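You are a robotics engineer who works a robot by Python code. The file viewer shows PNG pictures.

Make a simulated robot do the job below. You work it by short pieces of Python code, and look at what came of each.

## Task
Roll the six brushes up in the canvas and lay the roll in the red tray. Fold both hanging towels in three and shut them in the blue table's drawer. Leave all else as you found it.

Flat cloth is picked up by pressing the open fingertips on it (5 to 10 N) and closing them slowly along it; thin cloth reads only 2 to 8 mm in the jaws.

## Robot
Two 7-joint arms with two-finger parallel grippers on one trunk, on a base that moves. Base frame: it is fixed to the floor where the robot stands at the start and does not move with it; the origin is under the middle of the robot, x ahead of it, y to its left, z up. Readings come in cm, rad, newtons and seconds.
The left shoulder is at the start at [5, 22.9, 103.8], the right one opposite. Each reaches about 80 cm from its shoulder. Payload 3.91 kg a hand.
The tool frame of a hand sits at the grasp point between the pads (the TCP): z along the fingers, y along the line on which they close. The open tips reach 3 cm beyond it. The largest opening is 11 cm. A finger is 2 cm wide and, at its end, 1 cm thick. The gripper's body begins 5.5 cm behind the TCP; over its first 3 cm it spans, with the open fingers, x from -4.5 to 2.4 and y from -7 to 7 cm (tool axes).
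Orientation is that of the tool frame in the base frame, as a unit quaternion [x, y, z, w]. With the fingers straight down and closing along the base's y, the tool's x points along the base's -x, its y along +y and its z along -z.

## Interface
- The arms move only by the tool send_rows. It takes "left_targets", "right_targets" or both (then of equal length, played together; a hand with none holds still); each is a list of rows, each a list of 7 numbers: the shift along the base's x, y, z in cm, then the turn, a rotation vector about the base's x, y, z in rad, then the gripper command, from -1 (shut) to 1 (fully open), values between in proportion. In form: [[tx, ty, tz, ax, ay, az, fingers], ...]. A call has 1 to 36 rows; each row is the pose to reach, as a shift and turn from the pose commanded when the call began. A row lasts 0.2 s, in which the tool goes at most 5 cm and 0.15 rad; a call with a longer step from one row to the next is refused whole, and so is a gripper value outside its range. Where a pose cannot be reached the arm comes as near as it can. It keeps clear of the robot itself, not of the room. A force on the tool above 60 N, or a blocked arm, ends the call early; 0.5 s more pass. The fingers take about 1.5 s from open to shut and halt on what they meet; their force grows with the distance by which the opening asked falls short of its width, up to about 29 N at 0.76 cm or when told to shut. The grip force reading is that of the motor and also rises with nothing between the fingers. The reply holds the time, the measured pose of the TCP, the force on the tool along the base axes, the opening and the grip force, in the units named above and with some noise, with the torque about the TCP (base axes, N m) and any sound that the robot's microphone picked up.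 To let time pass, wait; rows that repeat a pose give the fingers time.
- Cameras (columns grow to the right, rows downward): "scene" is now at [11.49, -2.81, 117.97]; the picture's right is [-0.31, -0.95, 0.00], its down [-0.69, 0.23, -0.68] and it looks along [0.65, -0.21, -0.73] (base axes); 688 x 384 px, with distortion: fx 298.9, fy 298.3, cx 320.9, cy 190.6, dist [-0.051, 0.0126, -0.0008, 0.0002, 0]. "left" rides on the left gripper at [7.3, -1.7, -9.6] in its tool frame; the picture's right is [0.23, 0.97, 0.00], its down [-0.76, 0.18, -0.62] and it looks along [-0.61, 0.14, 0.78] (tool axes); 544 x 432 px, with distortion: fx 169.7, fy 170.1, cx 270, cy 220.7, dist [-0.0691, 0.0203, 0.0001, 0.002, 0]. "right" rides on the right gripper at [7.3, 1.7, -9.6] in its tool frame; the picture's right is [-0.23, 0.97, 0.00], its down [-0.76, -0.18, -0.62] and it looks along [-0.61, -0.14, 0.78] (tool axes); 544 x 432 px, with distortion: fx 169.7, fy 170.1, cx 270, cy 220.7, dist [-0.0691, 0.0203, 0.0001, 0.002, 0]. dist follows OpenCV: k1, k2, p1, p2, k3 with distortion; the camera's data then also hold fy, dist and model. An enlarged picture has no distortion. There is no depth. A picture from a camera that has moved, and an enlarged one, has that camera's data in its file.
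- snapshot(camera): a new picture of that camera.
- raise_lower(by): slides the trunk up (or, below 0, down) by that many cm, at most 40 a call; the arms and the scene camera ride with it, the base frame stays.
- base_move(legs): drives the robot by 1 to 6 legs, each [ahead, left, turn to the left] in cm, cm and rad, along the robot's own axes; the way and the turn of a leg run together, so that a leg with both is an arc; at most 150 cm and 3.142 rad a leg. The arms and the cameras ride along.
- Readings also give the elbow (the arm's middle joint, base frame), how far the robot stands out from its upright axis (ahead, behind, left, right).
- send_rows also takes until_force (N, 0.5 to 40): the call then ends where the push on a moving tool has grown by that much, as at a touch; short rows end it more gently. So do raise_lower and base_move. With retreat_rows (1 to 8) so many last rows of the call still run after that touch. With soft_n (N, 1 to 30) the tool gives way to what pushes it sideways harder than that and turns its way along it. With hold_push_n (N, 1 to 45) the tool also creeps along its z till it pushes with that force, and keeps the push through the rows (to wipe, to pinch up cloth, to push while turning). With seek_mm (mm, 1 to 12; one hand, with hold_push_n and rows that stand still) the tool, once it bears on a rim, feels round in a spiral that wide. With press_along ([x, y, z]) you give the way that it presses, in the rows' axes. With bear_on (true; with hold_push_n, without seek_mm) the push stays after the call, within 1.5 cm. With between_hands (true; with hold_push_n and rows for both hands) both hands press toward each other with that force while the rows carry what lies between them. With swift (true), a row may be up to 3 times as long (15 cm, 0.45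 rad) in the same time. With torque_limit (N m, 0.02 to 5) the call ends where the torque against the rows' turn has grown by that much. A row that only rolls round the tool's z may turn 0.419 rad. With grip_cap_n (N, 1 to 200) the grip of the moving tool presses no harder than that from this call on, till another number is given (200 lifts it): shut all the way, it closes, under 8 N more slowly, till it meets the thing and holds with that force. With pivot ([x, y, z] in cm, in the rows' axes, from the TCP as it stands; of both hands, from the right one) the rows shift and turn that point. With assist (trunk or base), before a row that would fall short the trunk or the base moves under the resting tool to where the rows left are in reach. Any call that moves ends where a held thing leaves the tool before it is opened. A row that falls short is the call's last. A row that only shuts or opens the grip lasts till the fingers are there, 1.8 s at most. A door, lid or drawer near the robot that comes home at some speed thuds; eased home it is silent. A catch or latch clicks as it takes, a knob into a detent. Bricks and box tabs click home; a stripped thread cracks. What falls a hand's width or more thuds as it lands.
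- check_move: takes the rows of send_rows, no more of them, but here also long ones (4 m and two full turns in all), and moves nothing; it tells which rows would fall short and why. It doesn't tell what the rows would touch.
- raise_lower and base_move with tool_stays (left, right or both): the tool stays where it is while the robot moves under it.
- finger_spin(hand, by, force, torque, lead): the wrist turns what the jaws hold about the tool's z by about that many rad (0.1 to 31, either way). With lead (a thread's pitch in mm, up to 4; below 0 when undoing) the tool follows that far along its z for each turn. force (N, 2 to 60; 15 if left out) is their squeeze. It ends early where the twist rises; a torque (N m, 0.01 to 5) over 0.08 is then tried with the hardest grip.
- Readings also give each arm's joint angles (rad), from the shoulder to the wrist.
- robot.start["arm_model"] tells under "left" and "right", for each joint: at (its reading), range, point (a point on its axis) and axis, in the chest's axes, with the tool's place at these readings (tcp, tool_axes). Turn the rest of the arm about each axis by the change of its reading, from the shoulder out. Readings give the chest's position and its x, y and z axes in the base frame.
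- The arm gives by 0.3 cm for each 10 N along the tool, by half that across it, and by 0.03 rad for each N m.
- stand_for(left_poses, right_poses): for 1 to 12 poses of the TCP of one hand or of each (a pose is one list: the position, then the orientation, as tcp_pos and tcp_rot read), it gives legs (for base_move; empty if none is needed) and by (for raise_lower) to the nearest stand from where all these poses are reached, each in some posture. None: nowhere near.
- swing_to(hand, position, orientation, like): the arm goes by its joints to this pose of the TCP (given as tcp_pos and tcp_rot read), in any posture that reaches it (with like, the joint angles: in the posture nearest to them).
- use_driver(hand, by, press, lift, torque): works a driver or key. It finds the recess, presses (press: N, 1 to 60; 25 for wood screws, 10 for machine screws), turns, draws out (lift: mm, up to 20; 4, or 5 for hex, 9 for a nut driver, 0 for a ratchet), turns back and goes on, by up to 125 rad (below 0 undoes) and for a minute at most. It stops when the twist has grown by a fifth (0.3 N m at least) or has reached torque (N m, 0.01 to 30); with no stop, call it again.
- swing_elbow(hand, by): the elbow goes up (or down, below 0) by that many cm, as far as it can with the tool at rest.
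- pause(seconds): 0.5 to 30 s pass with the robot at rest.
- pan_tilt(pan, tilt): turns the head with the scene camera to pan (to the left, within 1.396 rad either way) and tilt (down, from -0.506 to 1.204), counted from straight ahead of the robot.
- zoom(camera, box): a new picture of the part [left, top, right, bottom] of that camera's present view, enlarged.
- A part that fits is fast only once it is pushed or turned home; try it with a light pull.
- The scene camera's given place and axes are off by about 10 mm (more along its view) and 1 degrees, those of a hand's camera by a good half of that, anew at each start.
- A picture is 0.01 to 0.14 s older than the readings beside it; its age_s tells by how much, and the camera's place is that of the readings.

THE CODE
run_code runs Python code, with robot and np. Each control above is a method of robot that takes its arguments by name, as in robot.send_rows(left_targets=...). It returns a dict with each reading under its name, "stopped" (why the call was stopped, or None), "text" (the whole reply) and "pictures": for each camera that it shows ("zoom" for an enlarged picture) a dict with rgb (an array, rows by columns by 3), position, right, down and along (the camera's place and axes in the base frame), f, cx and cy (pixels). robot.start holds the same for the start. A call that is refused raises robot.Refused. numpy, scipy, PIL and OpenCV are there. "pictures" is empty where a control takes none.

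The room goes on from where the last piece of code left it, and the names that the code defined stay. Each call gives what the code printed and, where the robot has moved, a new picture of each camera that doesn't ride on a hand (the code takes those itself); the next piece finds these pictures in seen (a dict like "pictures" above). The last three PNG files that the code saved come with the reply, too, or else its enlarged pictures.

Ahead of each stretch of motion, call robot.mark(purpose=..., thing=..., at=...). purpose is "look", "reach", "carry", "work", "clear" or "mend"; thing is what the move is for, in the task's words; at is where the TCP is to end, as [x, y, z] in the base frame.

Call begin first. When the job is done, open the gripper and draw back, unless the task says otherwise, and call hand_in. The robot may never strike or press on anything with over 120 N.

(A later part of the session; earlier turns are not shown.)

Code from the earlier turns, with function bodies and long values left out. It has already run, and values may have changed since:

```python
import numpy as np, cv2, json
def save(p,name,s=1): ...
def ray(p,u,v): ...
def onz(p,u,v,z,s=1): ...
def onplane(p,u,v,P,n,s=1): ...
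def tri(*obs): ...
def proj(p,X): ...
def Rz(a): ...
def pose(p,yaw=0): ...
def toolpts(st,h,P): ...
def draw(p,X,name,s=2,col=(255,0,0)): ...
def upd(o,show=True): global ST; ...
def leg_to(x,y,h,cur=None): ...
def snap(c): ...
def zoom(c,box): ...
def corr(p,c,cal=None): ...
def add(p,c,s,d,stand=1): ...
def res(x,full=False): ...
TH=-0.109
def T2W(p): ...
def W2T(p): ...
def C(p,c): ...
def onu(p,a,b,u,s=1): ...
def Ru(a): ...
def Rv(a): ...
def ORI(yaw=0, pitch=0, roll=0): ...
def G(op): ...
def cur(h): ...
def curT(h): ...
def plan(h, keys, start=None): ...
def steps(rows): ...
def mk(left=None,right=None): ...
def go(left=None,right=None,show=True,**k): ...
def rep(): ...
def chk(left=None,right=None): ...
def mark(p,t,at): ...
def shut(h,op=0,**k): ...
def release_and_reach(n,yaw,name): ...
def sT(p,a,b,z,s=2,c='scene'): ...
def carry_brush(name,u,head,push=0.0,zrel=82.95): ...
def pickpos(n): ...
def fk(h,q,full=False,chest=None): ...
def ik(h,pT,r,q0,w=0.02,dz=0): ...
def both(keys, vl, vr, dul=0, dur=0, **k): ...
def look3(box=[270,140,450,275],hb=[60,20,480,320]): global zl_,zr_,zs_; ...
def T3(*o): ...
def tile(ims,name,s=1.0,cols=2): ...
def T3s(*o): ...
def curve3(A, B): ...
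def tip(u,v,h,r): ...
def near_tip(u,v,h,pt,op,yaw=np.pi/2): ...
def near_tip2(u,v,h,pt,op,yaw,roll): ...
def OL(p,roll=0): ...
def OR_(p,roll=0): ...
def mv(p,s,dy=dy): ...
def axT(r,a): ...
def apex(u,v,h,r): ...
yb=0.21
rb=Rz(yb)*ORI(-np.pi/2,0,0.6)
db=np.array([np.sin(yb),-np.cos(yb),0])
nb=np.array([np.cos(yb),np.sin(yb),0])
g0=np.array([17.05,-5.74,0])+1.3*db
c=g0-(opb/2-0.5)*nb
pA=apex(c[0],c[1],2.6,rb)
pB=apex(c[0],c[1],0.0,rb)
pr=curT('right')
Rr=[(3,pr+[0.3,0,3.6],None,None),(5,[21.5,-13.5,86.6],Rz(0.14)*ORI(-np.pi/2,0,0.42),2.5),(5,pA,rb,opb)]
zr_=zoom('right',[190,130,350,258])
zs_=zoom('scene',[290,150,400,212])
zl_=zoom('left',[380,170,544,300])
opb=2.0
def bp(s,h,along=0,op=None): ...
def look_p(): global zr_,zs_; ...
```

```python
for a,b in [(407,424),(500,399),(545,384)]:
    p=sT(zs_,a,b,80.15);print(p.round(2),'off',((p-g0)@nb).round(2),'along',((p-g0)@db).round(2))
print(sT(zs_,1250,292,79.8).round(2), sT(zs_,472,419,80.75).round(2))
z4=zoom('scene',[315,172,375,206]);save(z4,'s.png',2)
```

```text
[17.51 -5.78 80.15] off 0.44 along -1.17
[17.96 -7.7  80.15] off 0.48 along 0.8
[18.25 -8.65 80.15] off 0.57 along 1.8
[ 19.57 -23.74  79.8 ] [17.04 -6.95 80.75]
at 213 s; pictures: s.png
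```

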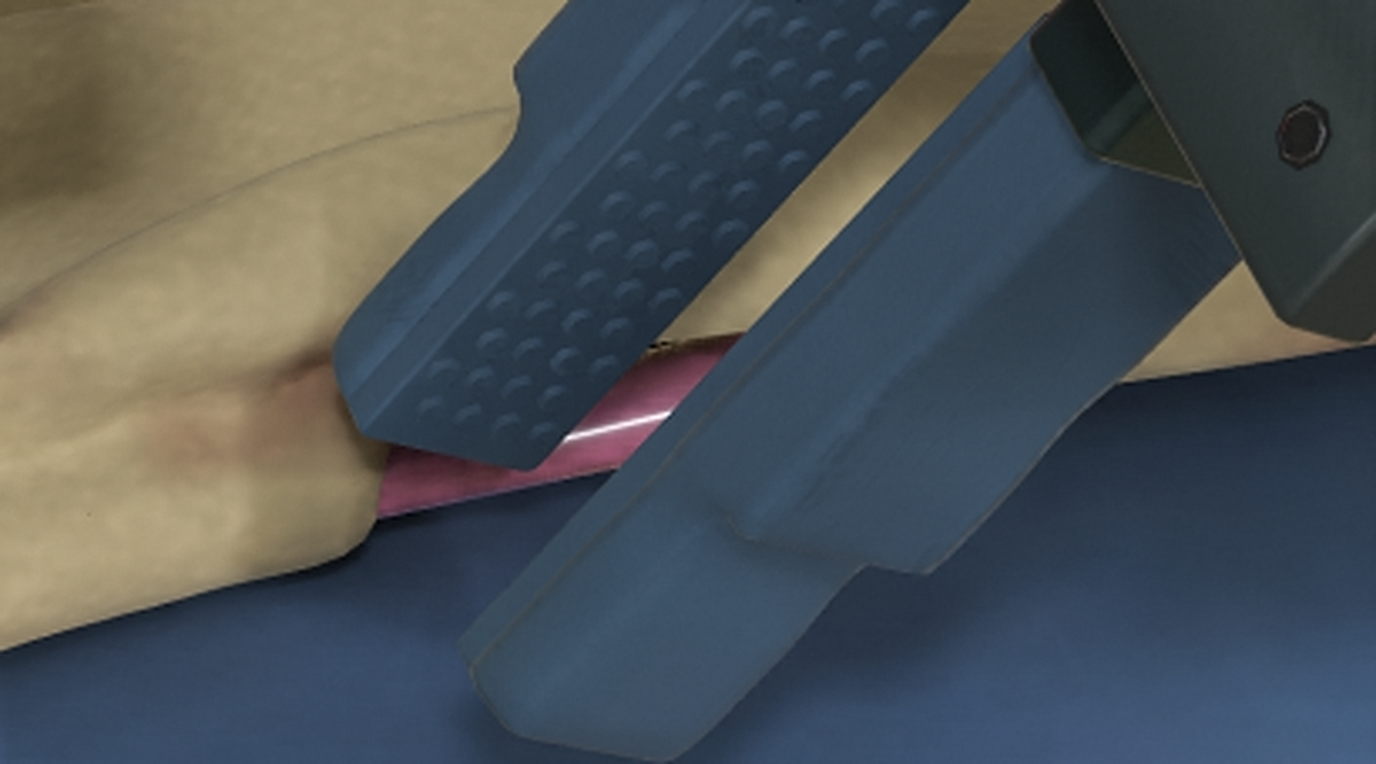

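```python
go(None,[(3,bp(0.05,1.0),None,None)],show=False)
pr=curT('right');pl=curT('left')
go([(5,None,None,None)],[(5,None,None,None)],hold_push_n=4.5,press_along=[0,0,-1])
look_p()
for a,b in [(407,424)]: pass
```

```text
t 215.2 stopped: None chest z 111.7
  left T [18.63  2.04 82.94] F [0.5  0.96 4.2 ] open 0.0 grip 23.0 q [ 1.63  0.17 -1.98  1.43 -1.45  1.19  1.19]
  right T [16.6  -8.15 83.41] F [-1.09 -0.12  3.6 ] open 2.06 grip 0.1 q [ 0.94  0.67 -1.08  1.63 -1.54  1.32 -1.03]
at 217 s; pictures: scene, r.png, s.png
```

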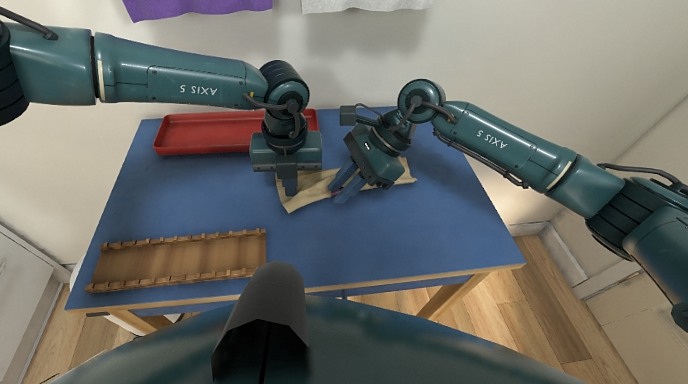

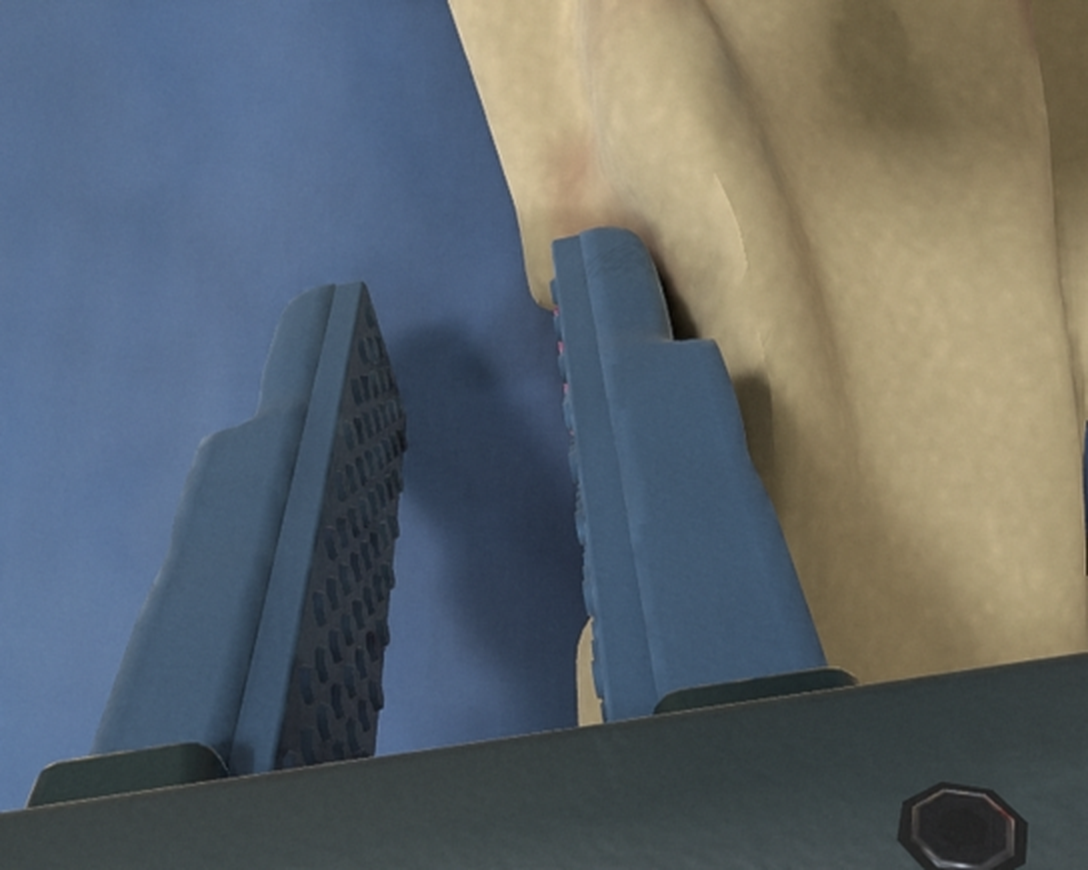

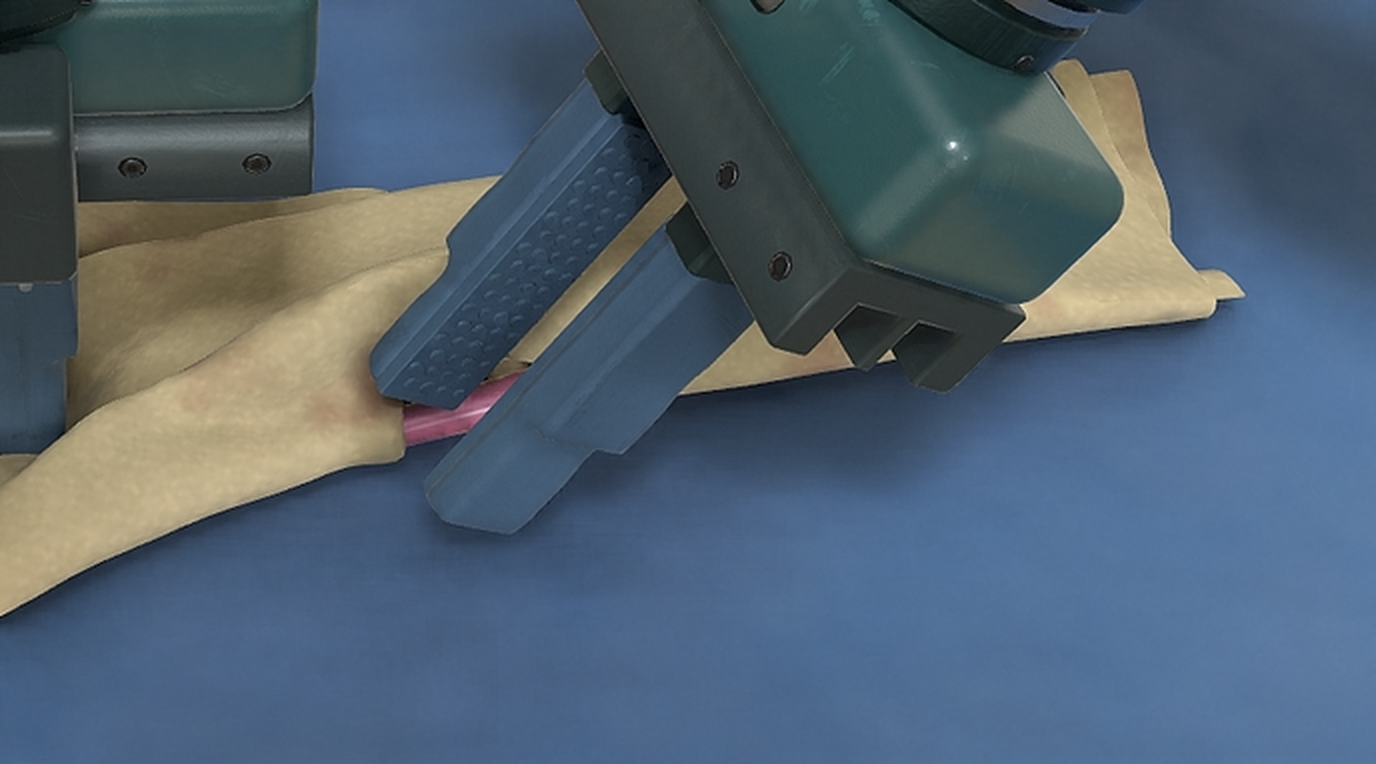

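```python
pr=curT('right')
go([(8,None,None,None)],[(8,pr+2.0*db,None,None)],hold_push_n=4.5,press_along=[0,0,-1])
look_p()
```

```text
t 221.9 stopped: None chest z 111.7
  left T [18.63  2.02 82.94] F [0.64 0.57 4.4 ] open 0.0 grip 22.3 q [ 1.63  0.17 -1.98  1.43 -1.45  1.19  1.19]
  right T [ 17.   -10.05  83.34] F [-0.31  0.97  5.6 ] open 2.07 grip 0.0 q [ 0.93  0.7  -1.06  1.62 -1.52  1.33 -1.08]
at 222 s; pictures: scene, r.png, s.png
```

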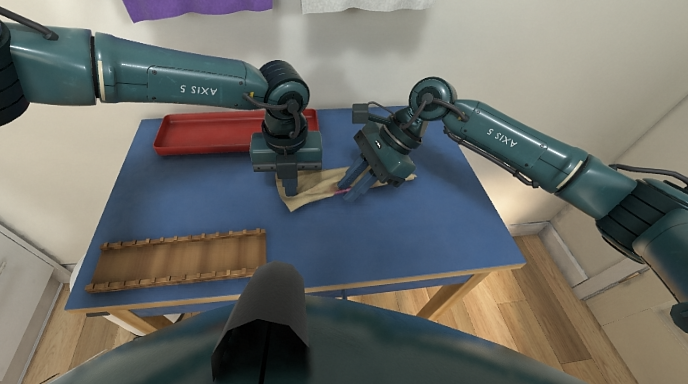

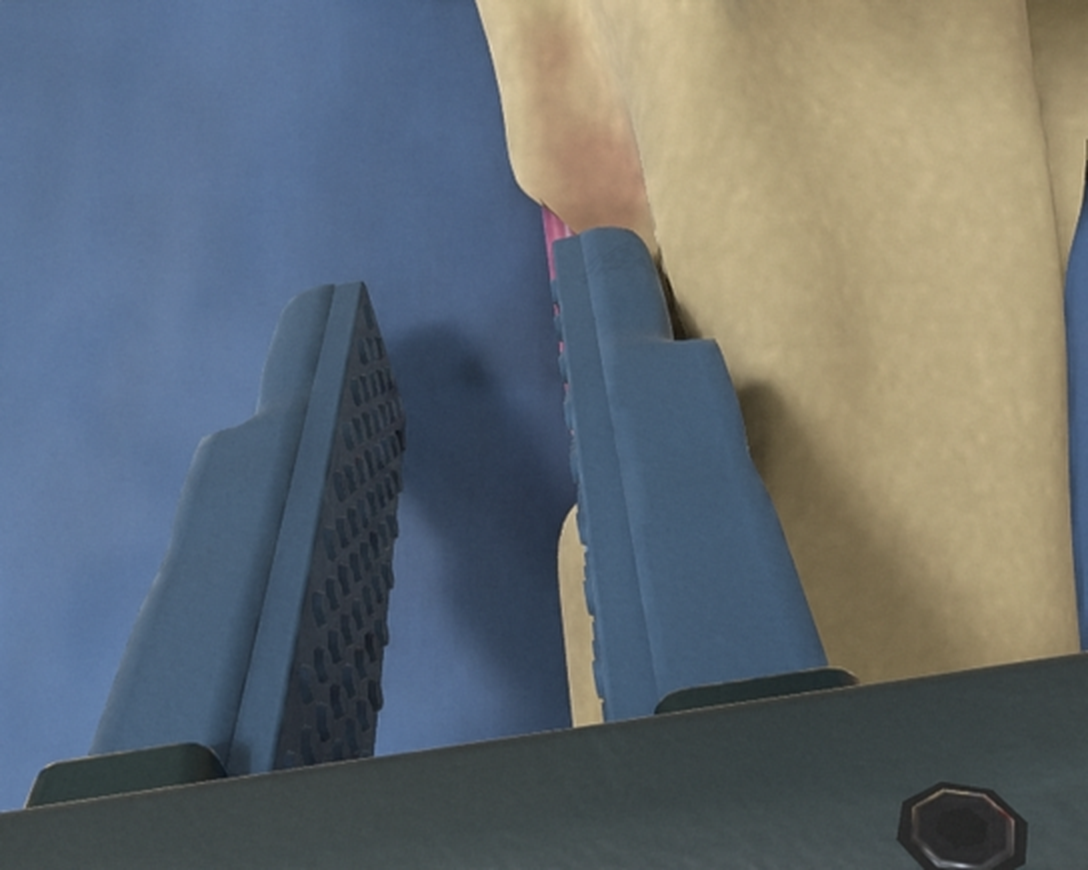

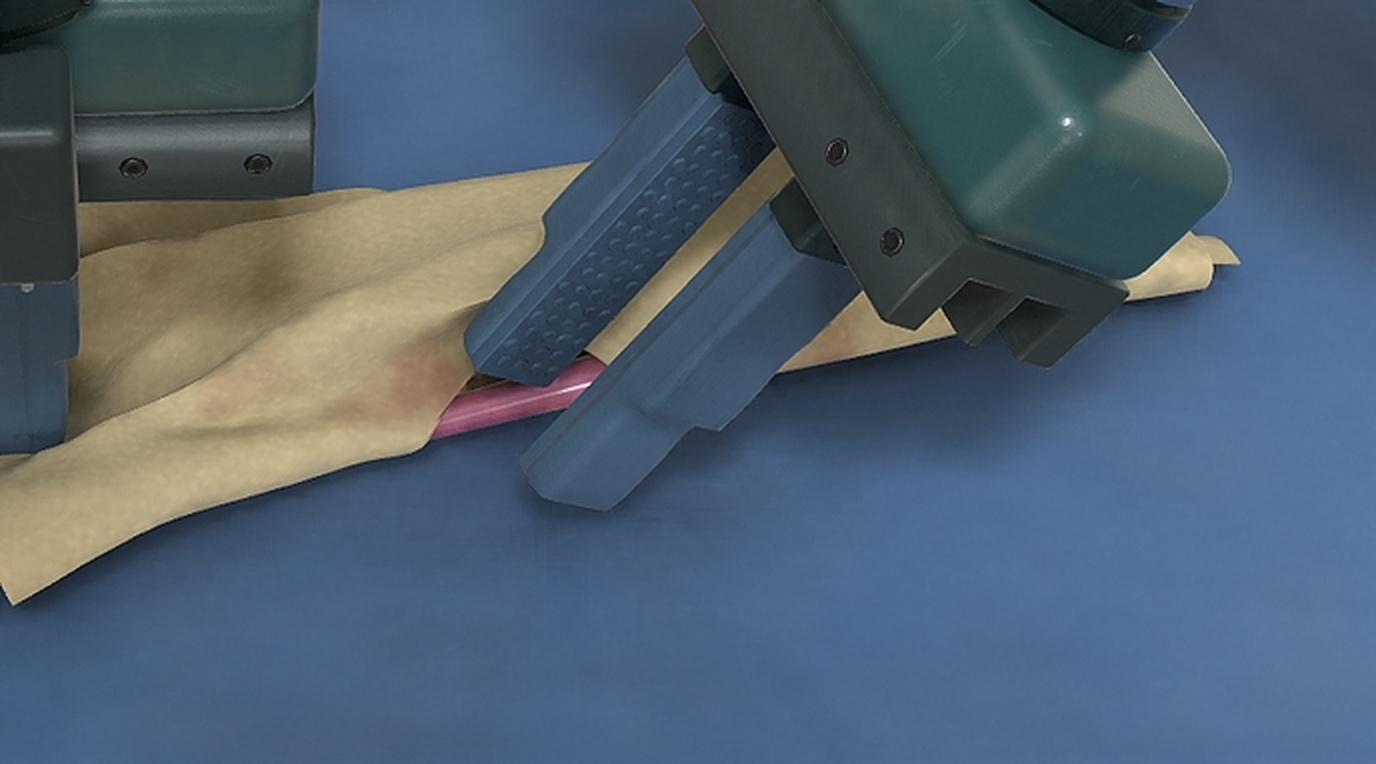

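```python
pr=curT('right')
go(None,[(2,pr+[0,0,0.6],None,None),(3,pr-1.9*db+[0,0,0.6],None,None),(2,pr-1.9*db+[0,0,0.05],None,None)],show=False)
z4=zoom('scene',[315,172,375,206]);save(z4,'a.png',2)
pr=curT('right')
go([(3,None,None,None),(7,None,None,None)],[(3,None,None,None),(7,pr+2.0*db,None,None)],hold_push_n=4.5,press_along=[0,0,-1])
look_p()
```

```text
t 226.9 stopped: None chest z 111.7
  left T [18.63  2.03 82.93] F [0.7  0.08 5.9 ] open 0.0 grip 22.4 q [ 1.63  0.17 -1.98  1.43 -1.45  1.19  1.19]
  right T [ 16.99 -10.24  83.2 ] F [-0.25  0.48  4.5 ] open 2.06 grip 0.1 q [ 0.93  0.71 -1.06  1.61 -1.52  1.33 -1.09]
at 227 s; pictures: scene, a.png, r.png, s.png
```

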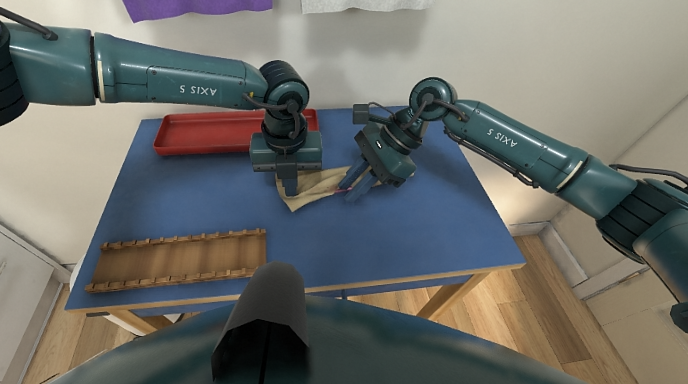

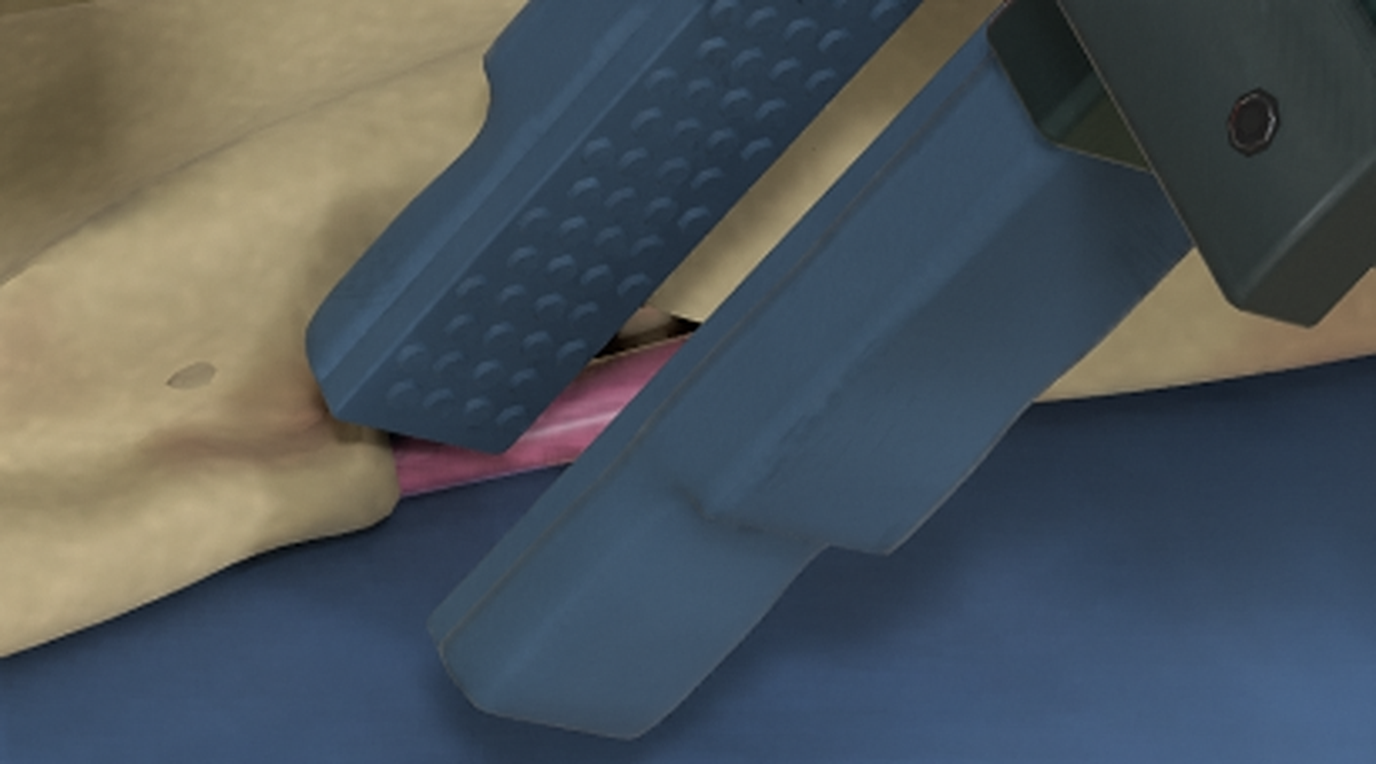

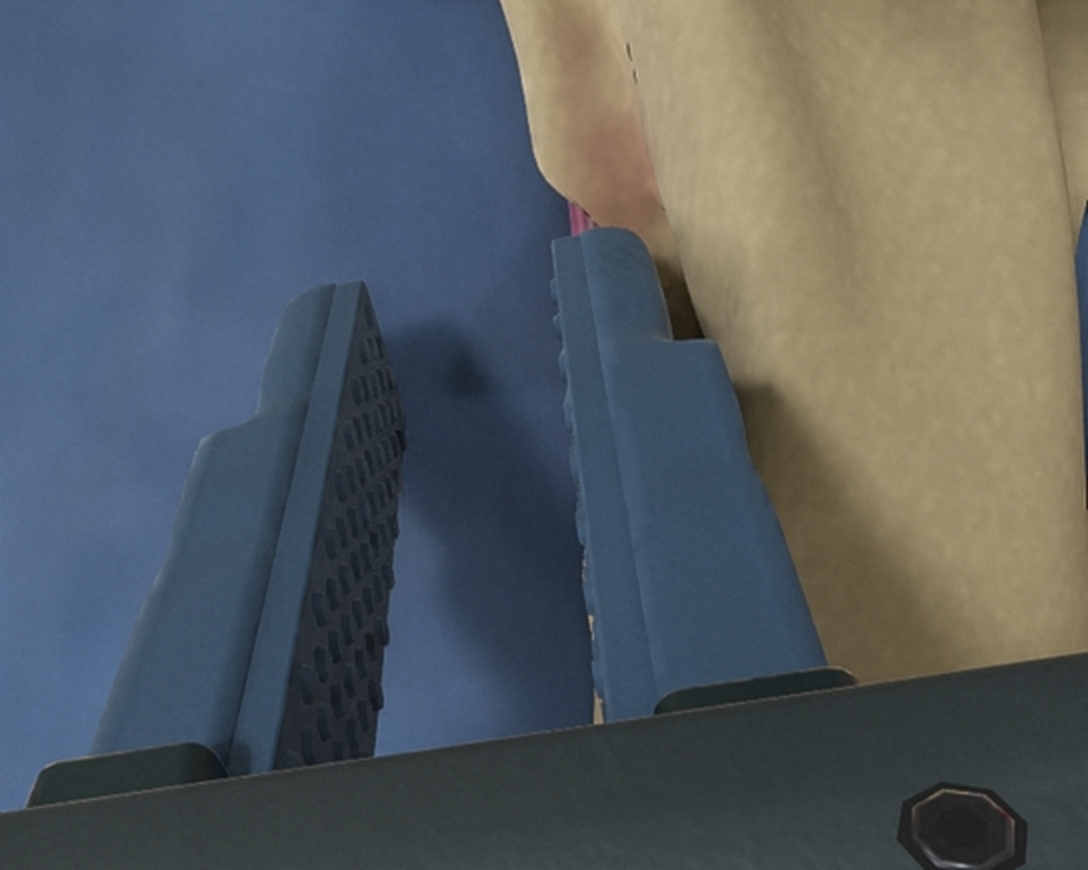

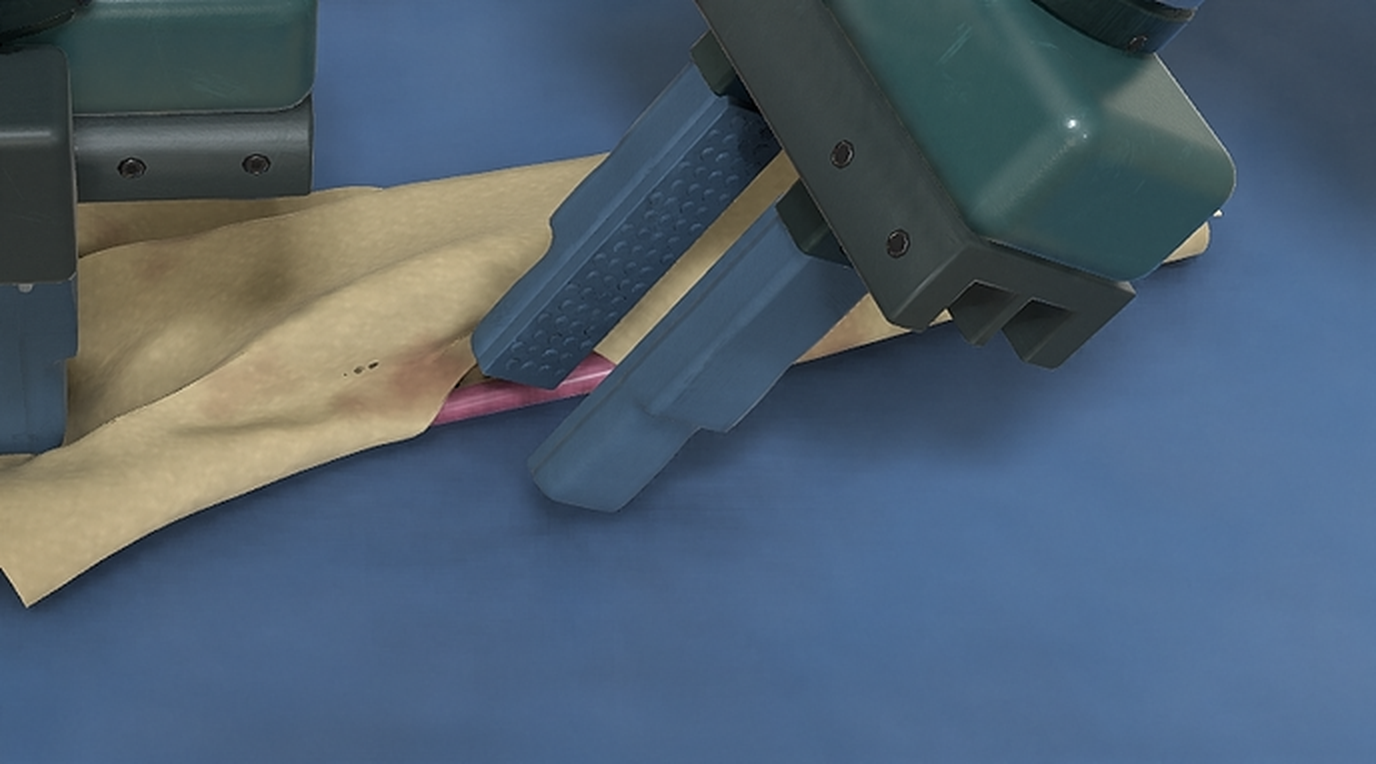

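```python
zl_=zoom('left',[420,150,544,270]);save(zl_,'l.png',2)
z4=zoom('scene',[315,172,375,206]);save(z4,'a.png',2)
z5=zoom('scene',[385,150,445,190]);save(z5,'s.png',2)
```

```text
at 227 s; pictures: l.png, a.png, s.png
```

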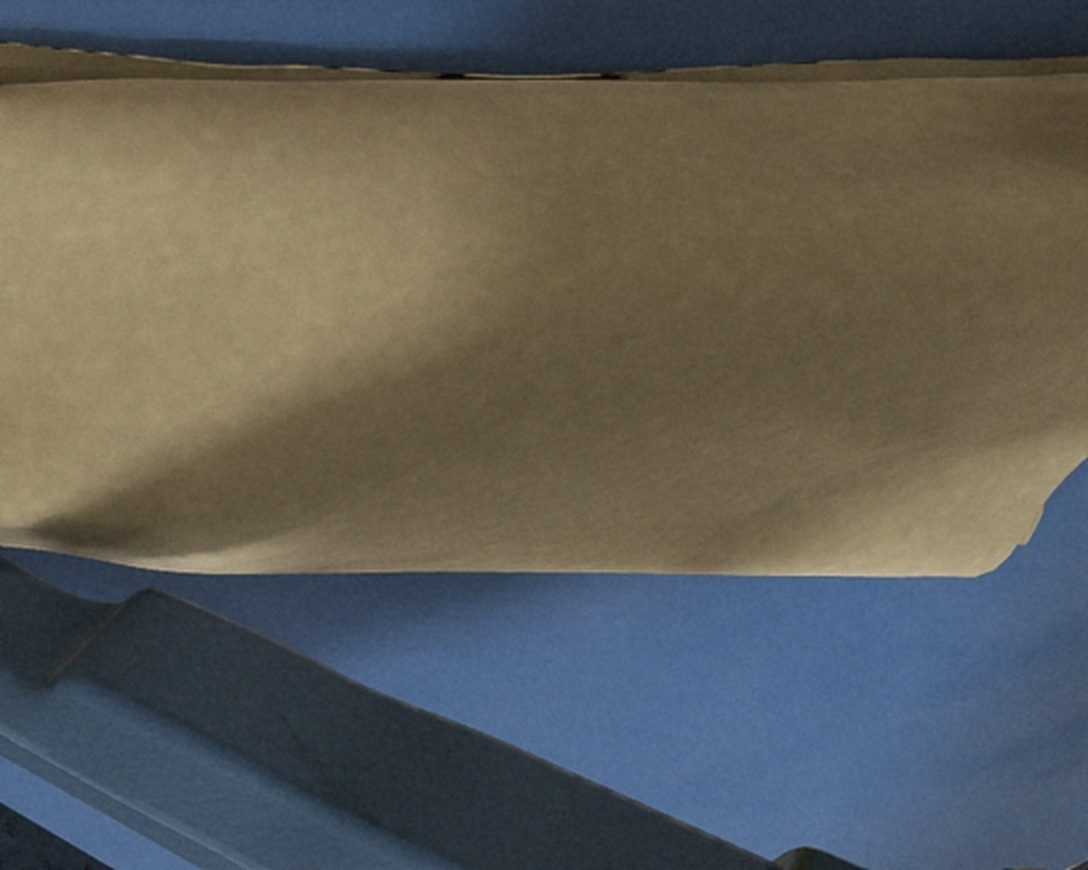

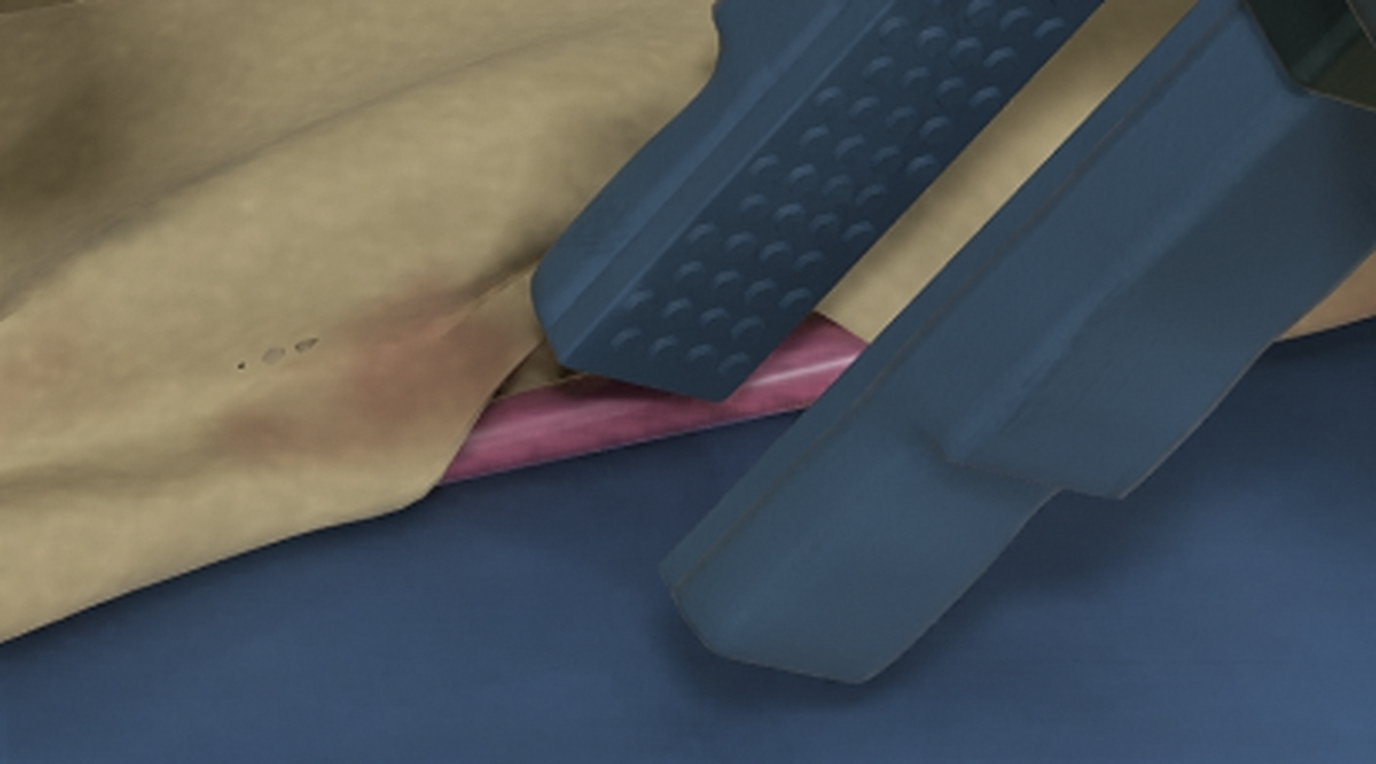

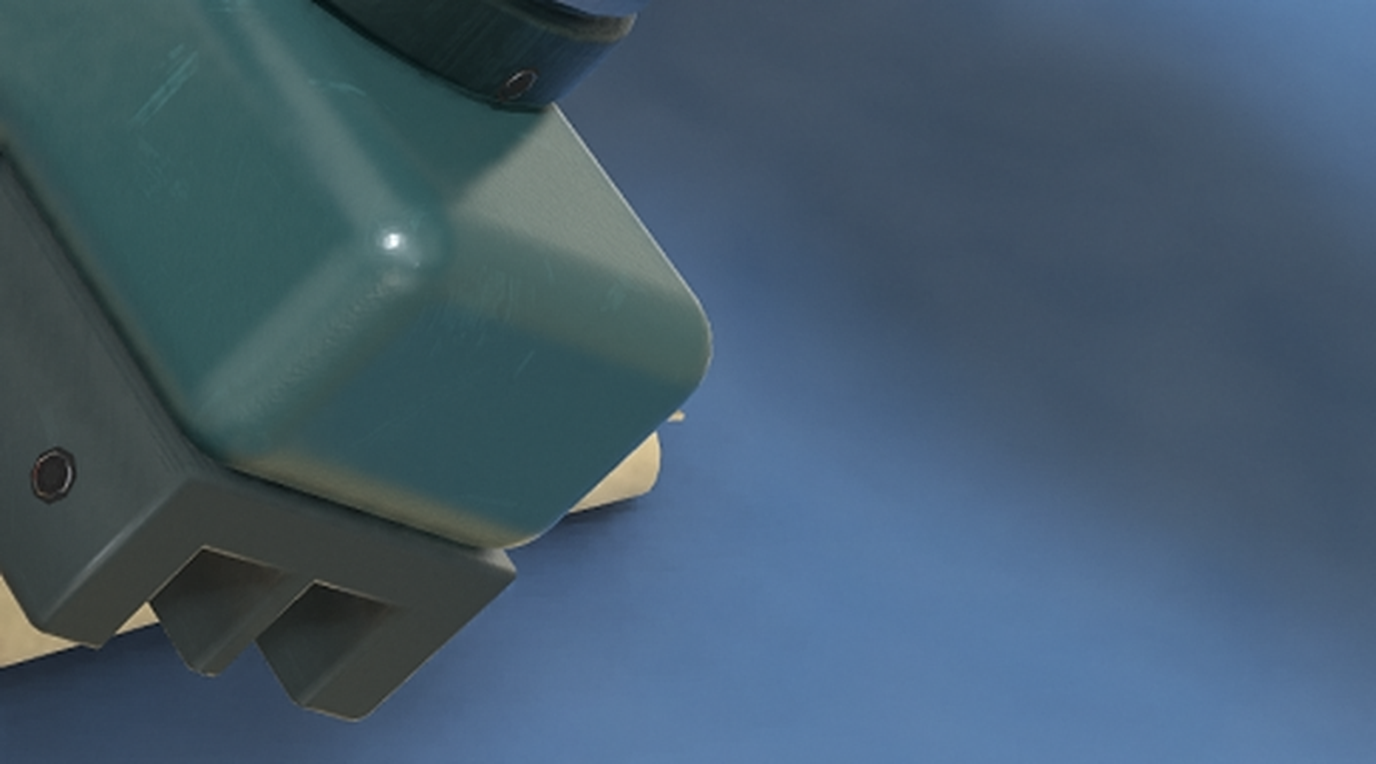

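```python
def stroke(back=1.9,fw=2.0,side=0.0,f=4.0):
    pr=curT('right')
    go(None,[(2,pr+[0,0,0.5],None,None),(3,pr-back*db+side*nb+[0,0,0.5],None,None),(2,pr-back*db+side*nb+[0,0,0.0],None,None)],show=False)
    pr=curT('right')
    go([(3,None,None,None),(7,None,None,None)],[(3,None,None,None),(7,pr+fw*db,None,None)],hold_push_n=f,press_along=[0,0,-1])
stroke(side=0.25)
look_p();z4=zoom('scene',[315,172,375,206]);save(z4,'a.png',2)
```

```text
t 231.6 stopped: None chest z 111.7
  left T [18.62  2.03 82.94] F [1.17 0.33 4.  ] open 0.0 grip 22.6 q [ 1.63  0.17 -1.98  1.44 -1.45  1.19  1.2 ]
  right T [ 17.3  -10.23  83.1 ] F [-0.48  0.75  4.4 ] open 2.07 grip 0.1 q [ 0.93  0.7  -1.06  1.6  -1.52  1.33 -1.09]
at 232 s; pictures: scene, r.png, s.png, a.png
```

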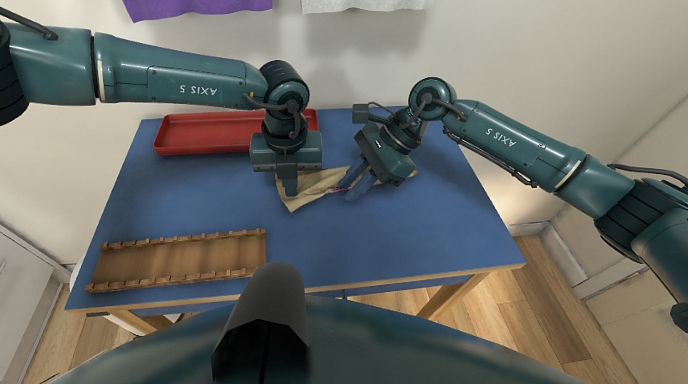

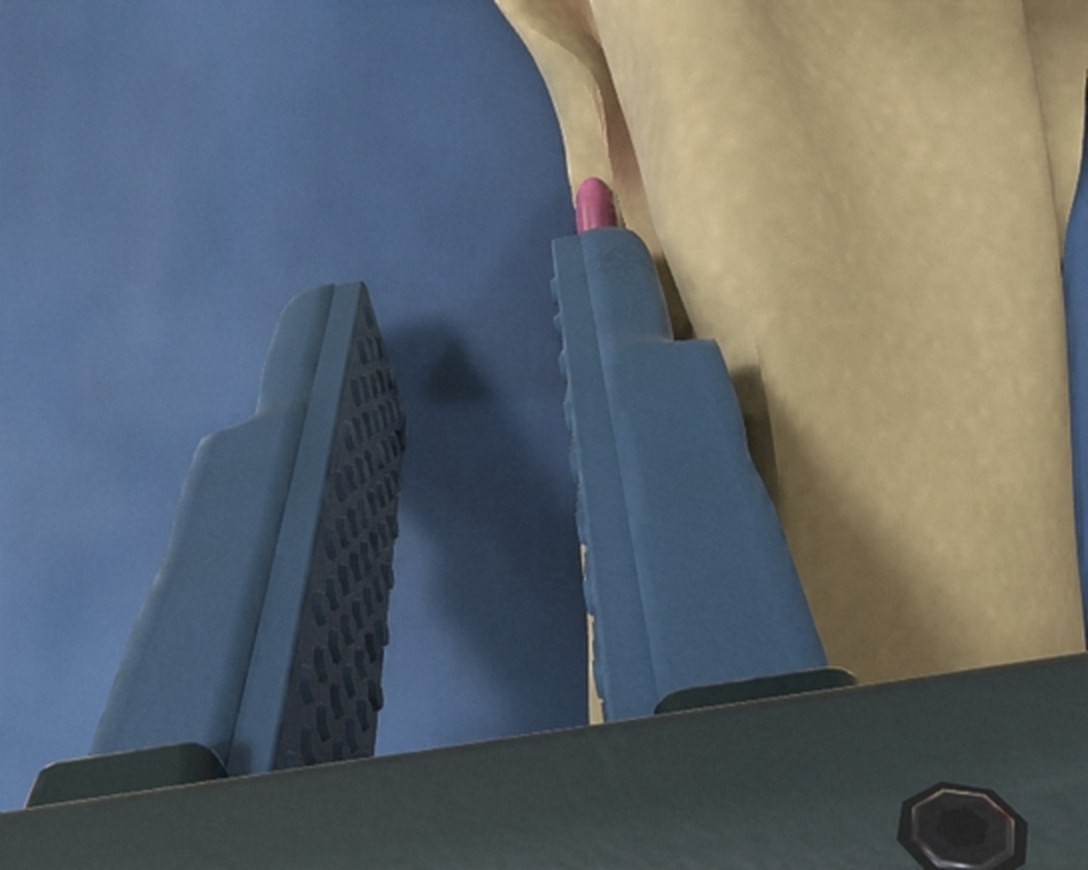

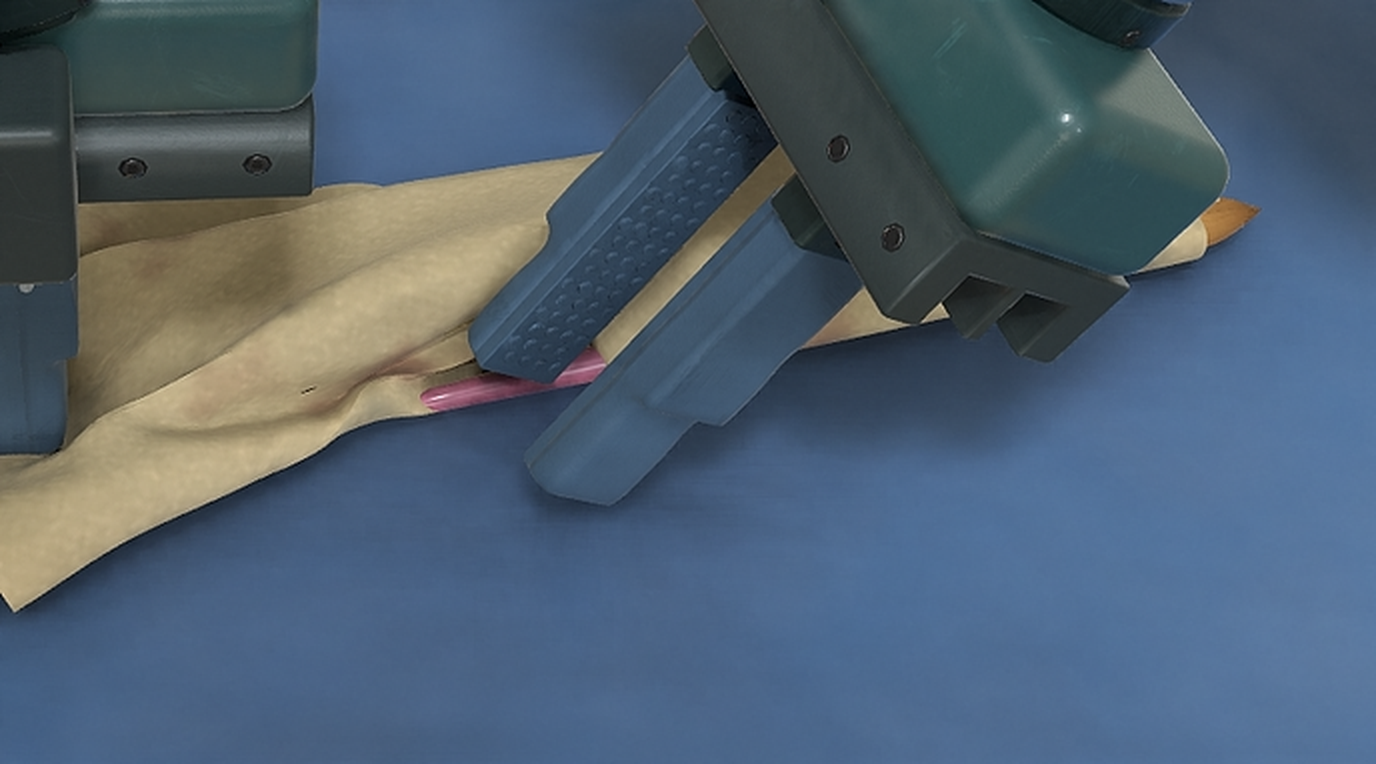

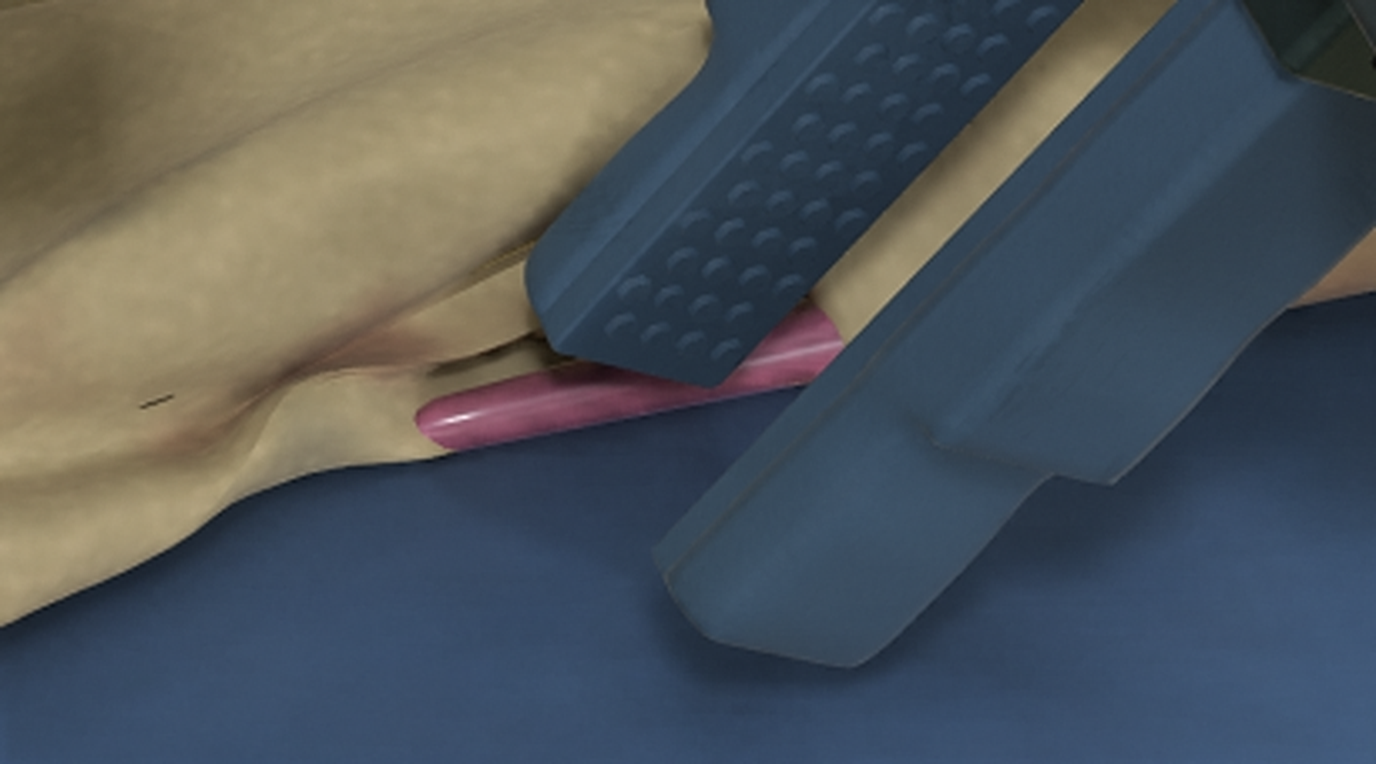

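```python
stroke(back=2.0,fw=2.3,side=0.05)
look_p();z4=zoom('scene',[315,172,375,206]);save(z4,'a.png',2)
```

```text
t 235.8 stopped: None chest z 111.7
  left T [18.6   1.97 82.93] F [ 0.54 -0.34  4.3 ] open 0.0 grip 22.7 q [ 1.63  0.17 -1.97  1.44 -1.45  1.19  1.2 ]
  right T [ 17.42 -10.47  82.68] F [-0.31  1.88  3.  ] open 2.07 grip 0.3 q [ 0.93  0.7  -1.07  1.58 -1.51  1.33 -1.11]
at 236 s; pictures: scene, r.png, s.png, a.png
```

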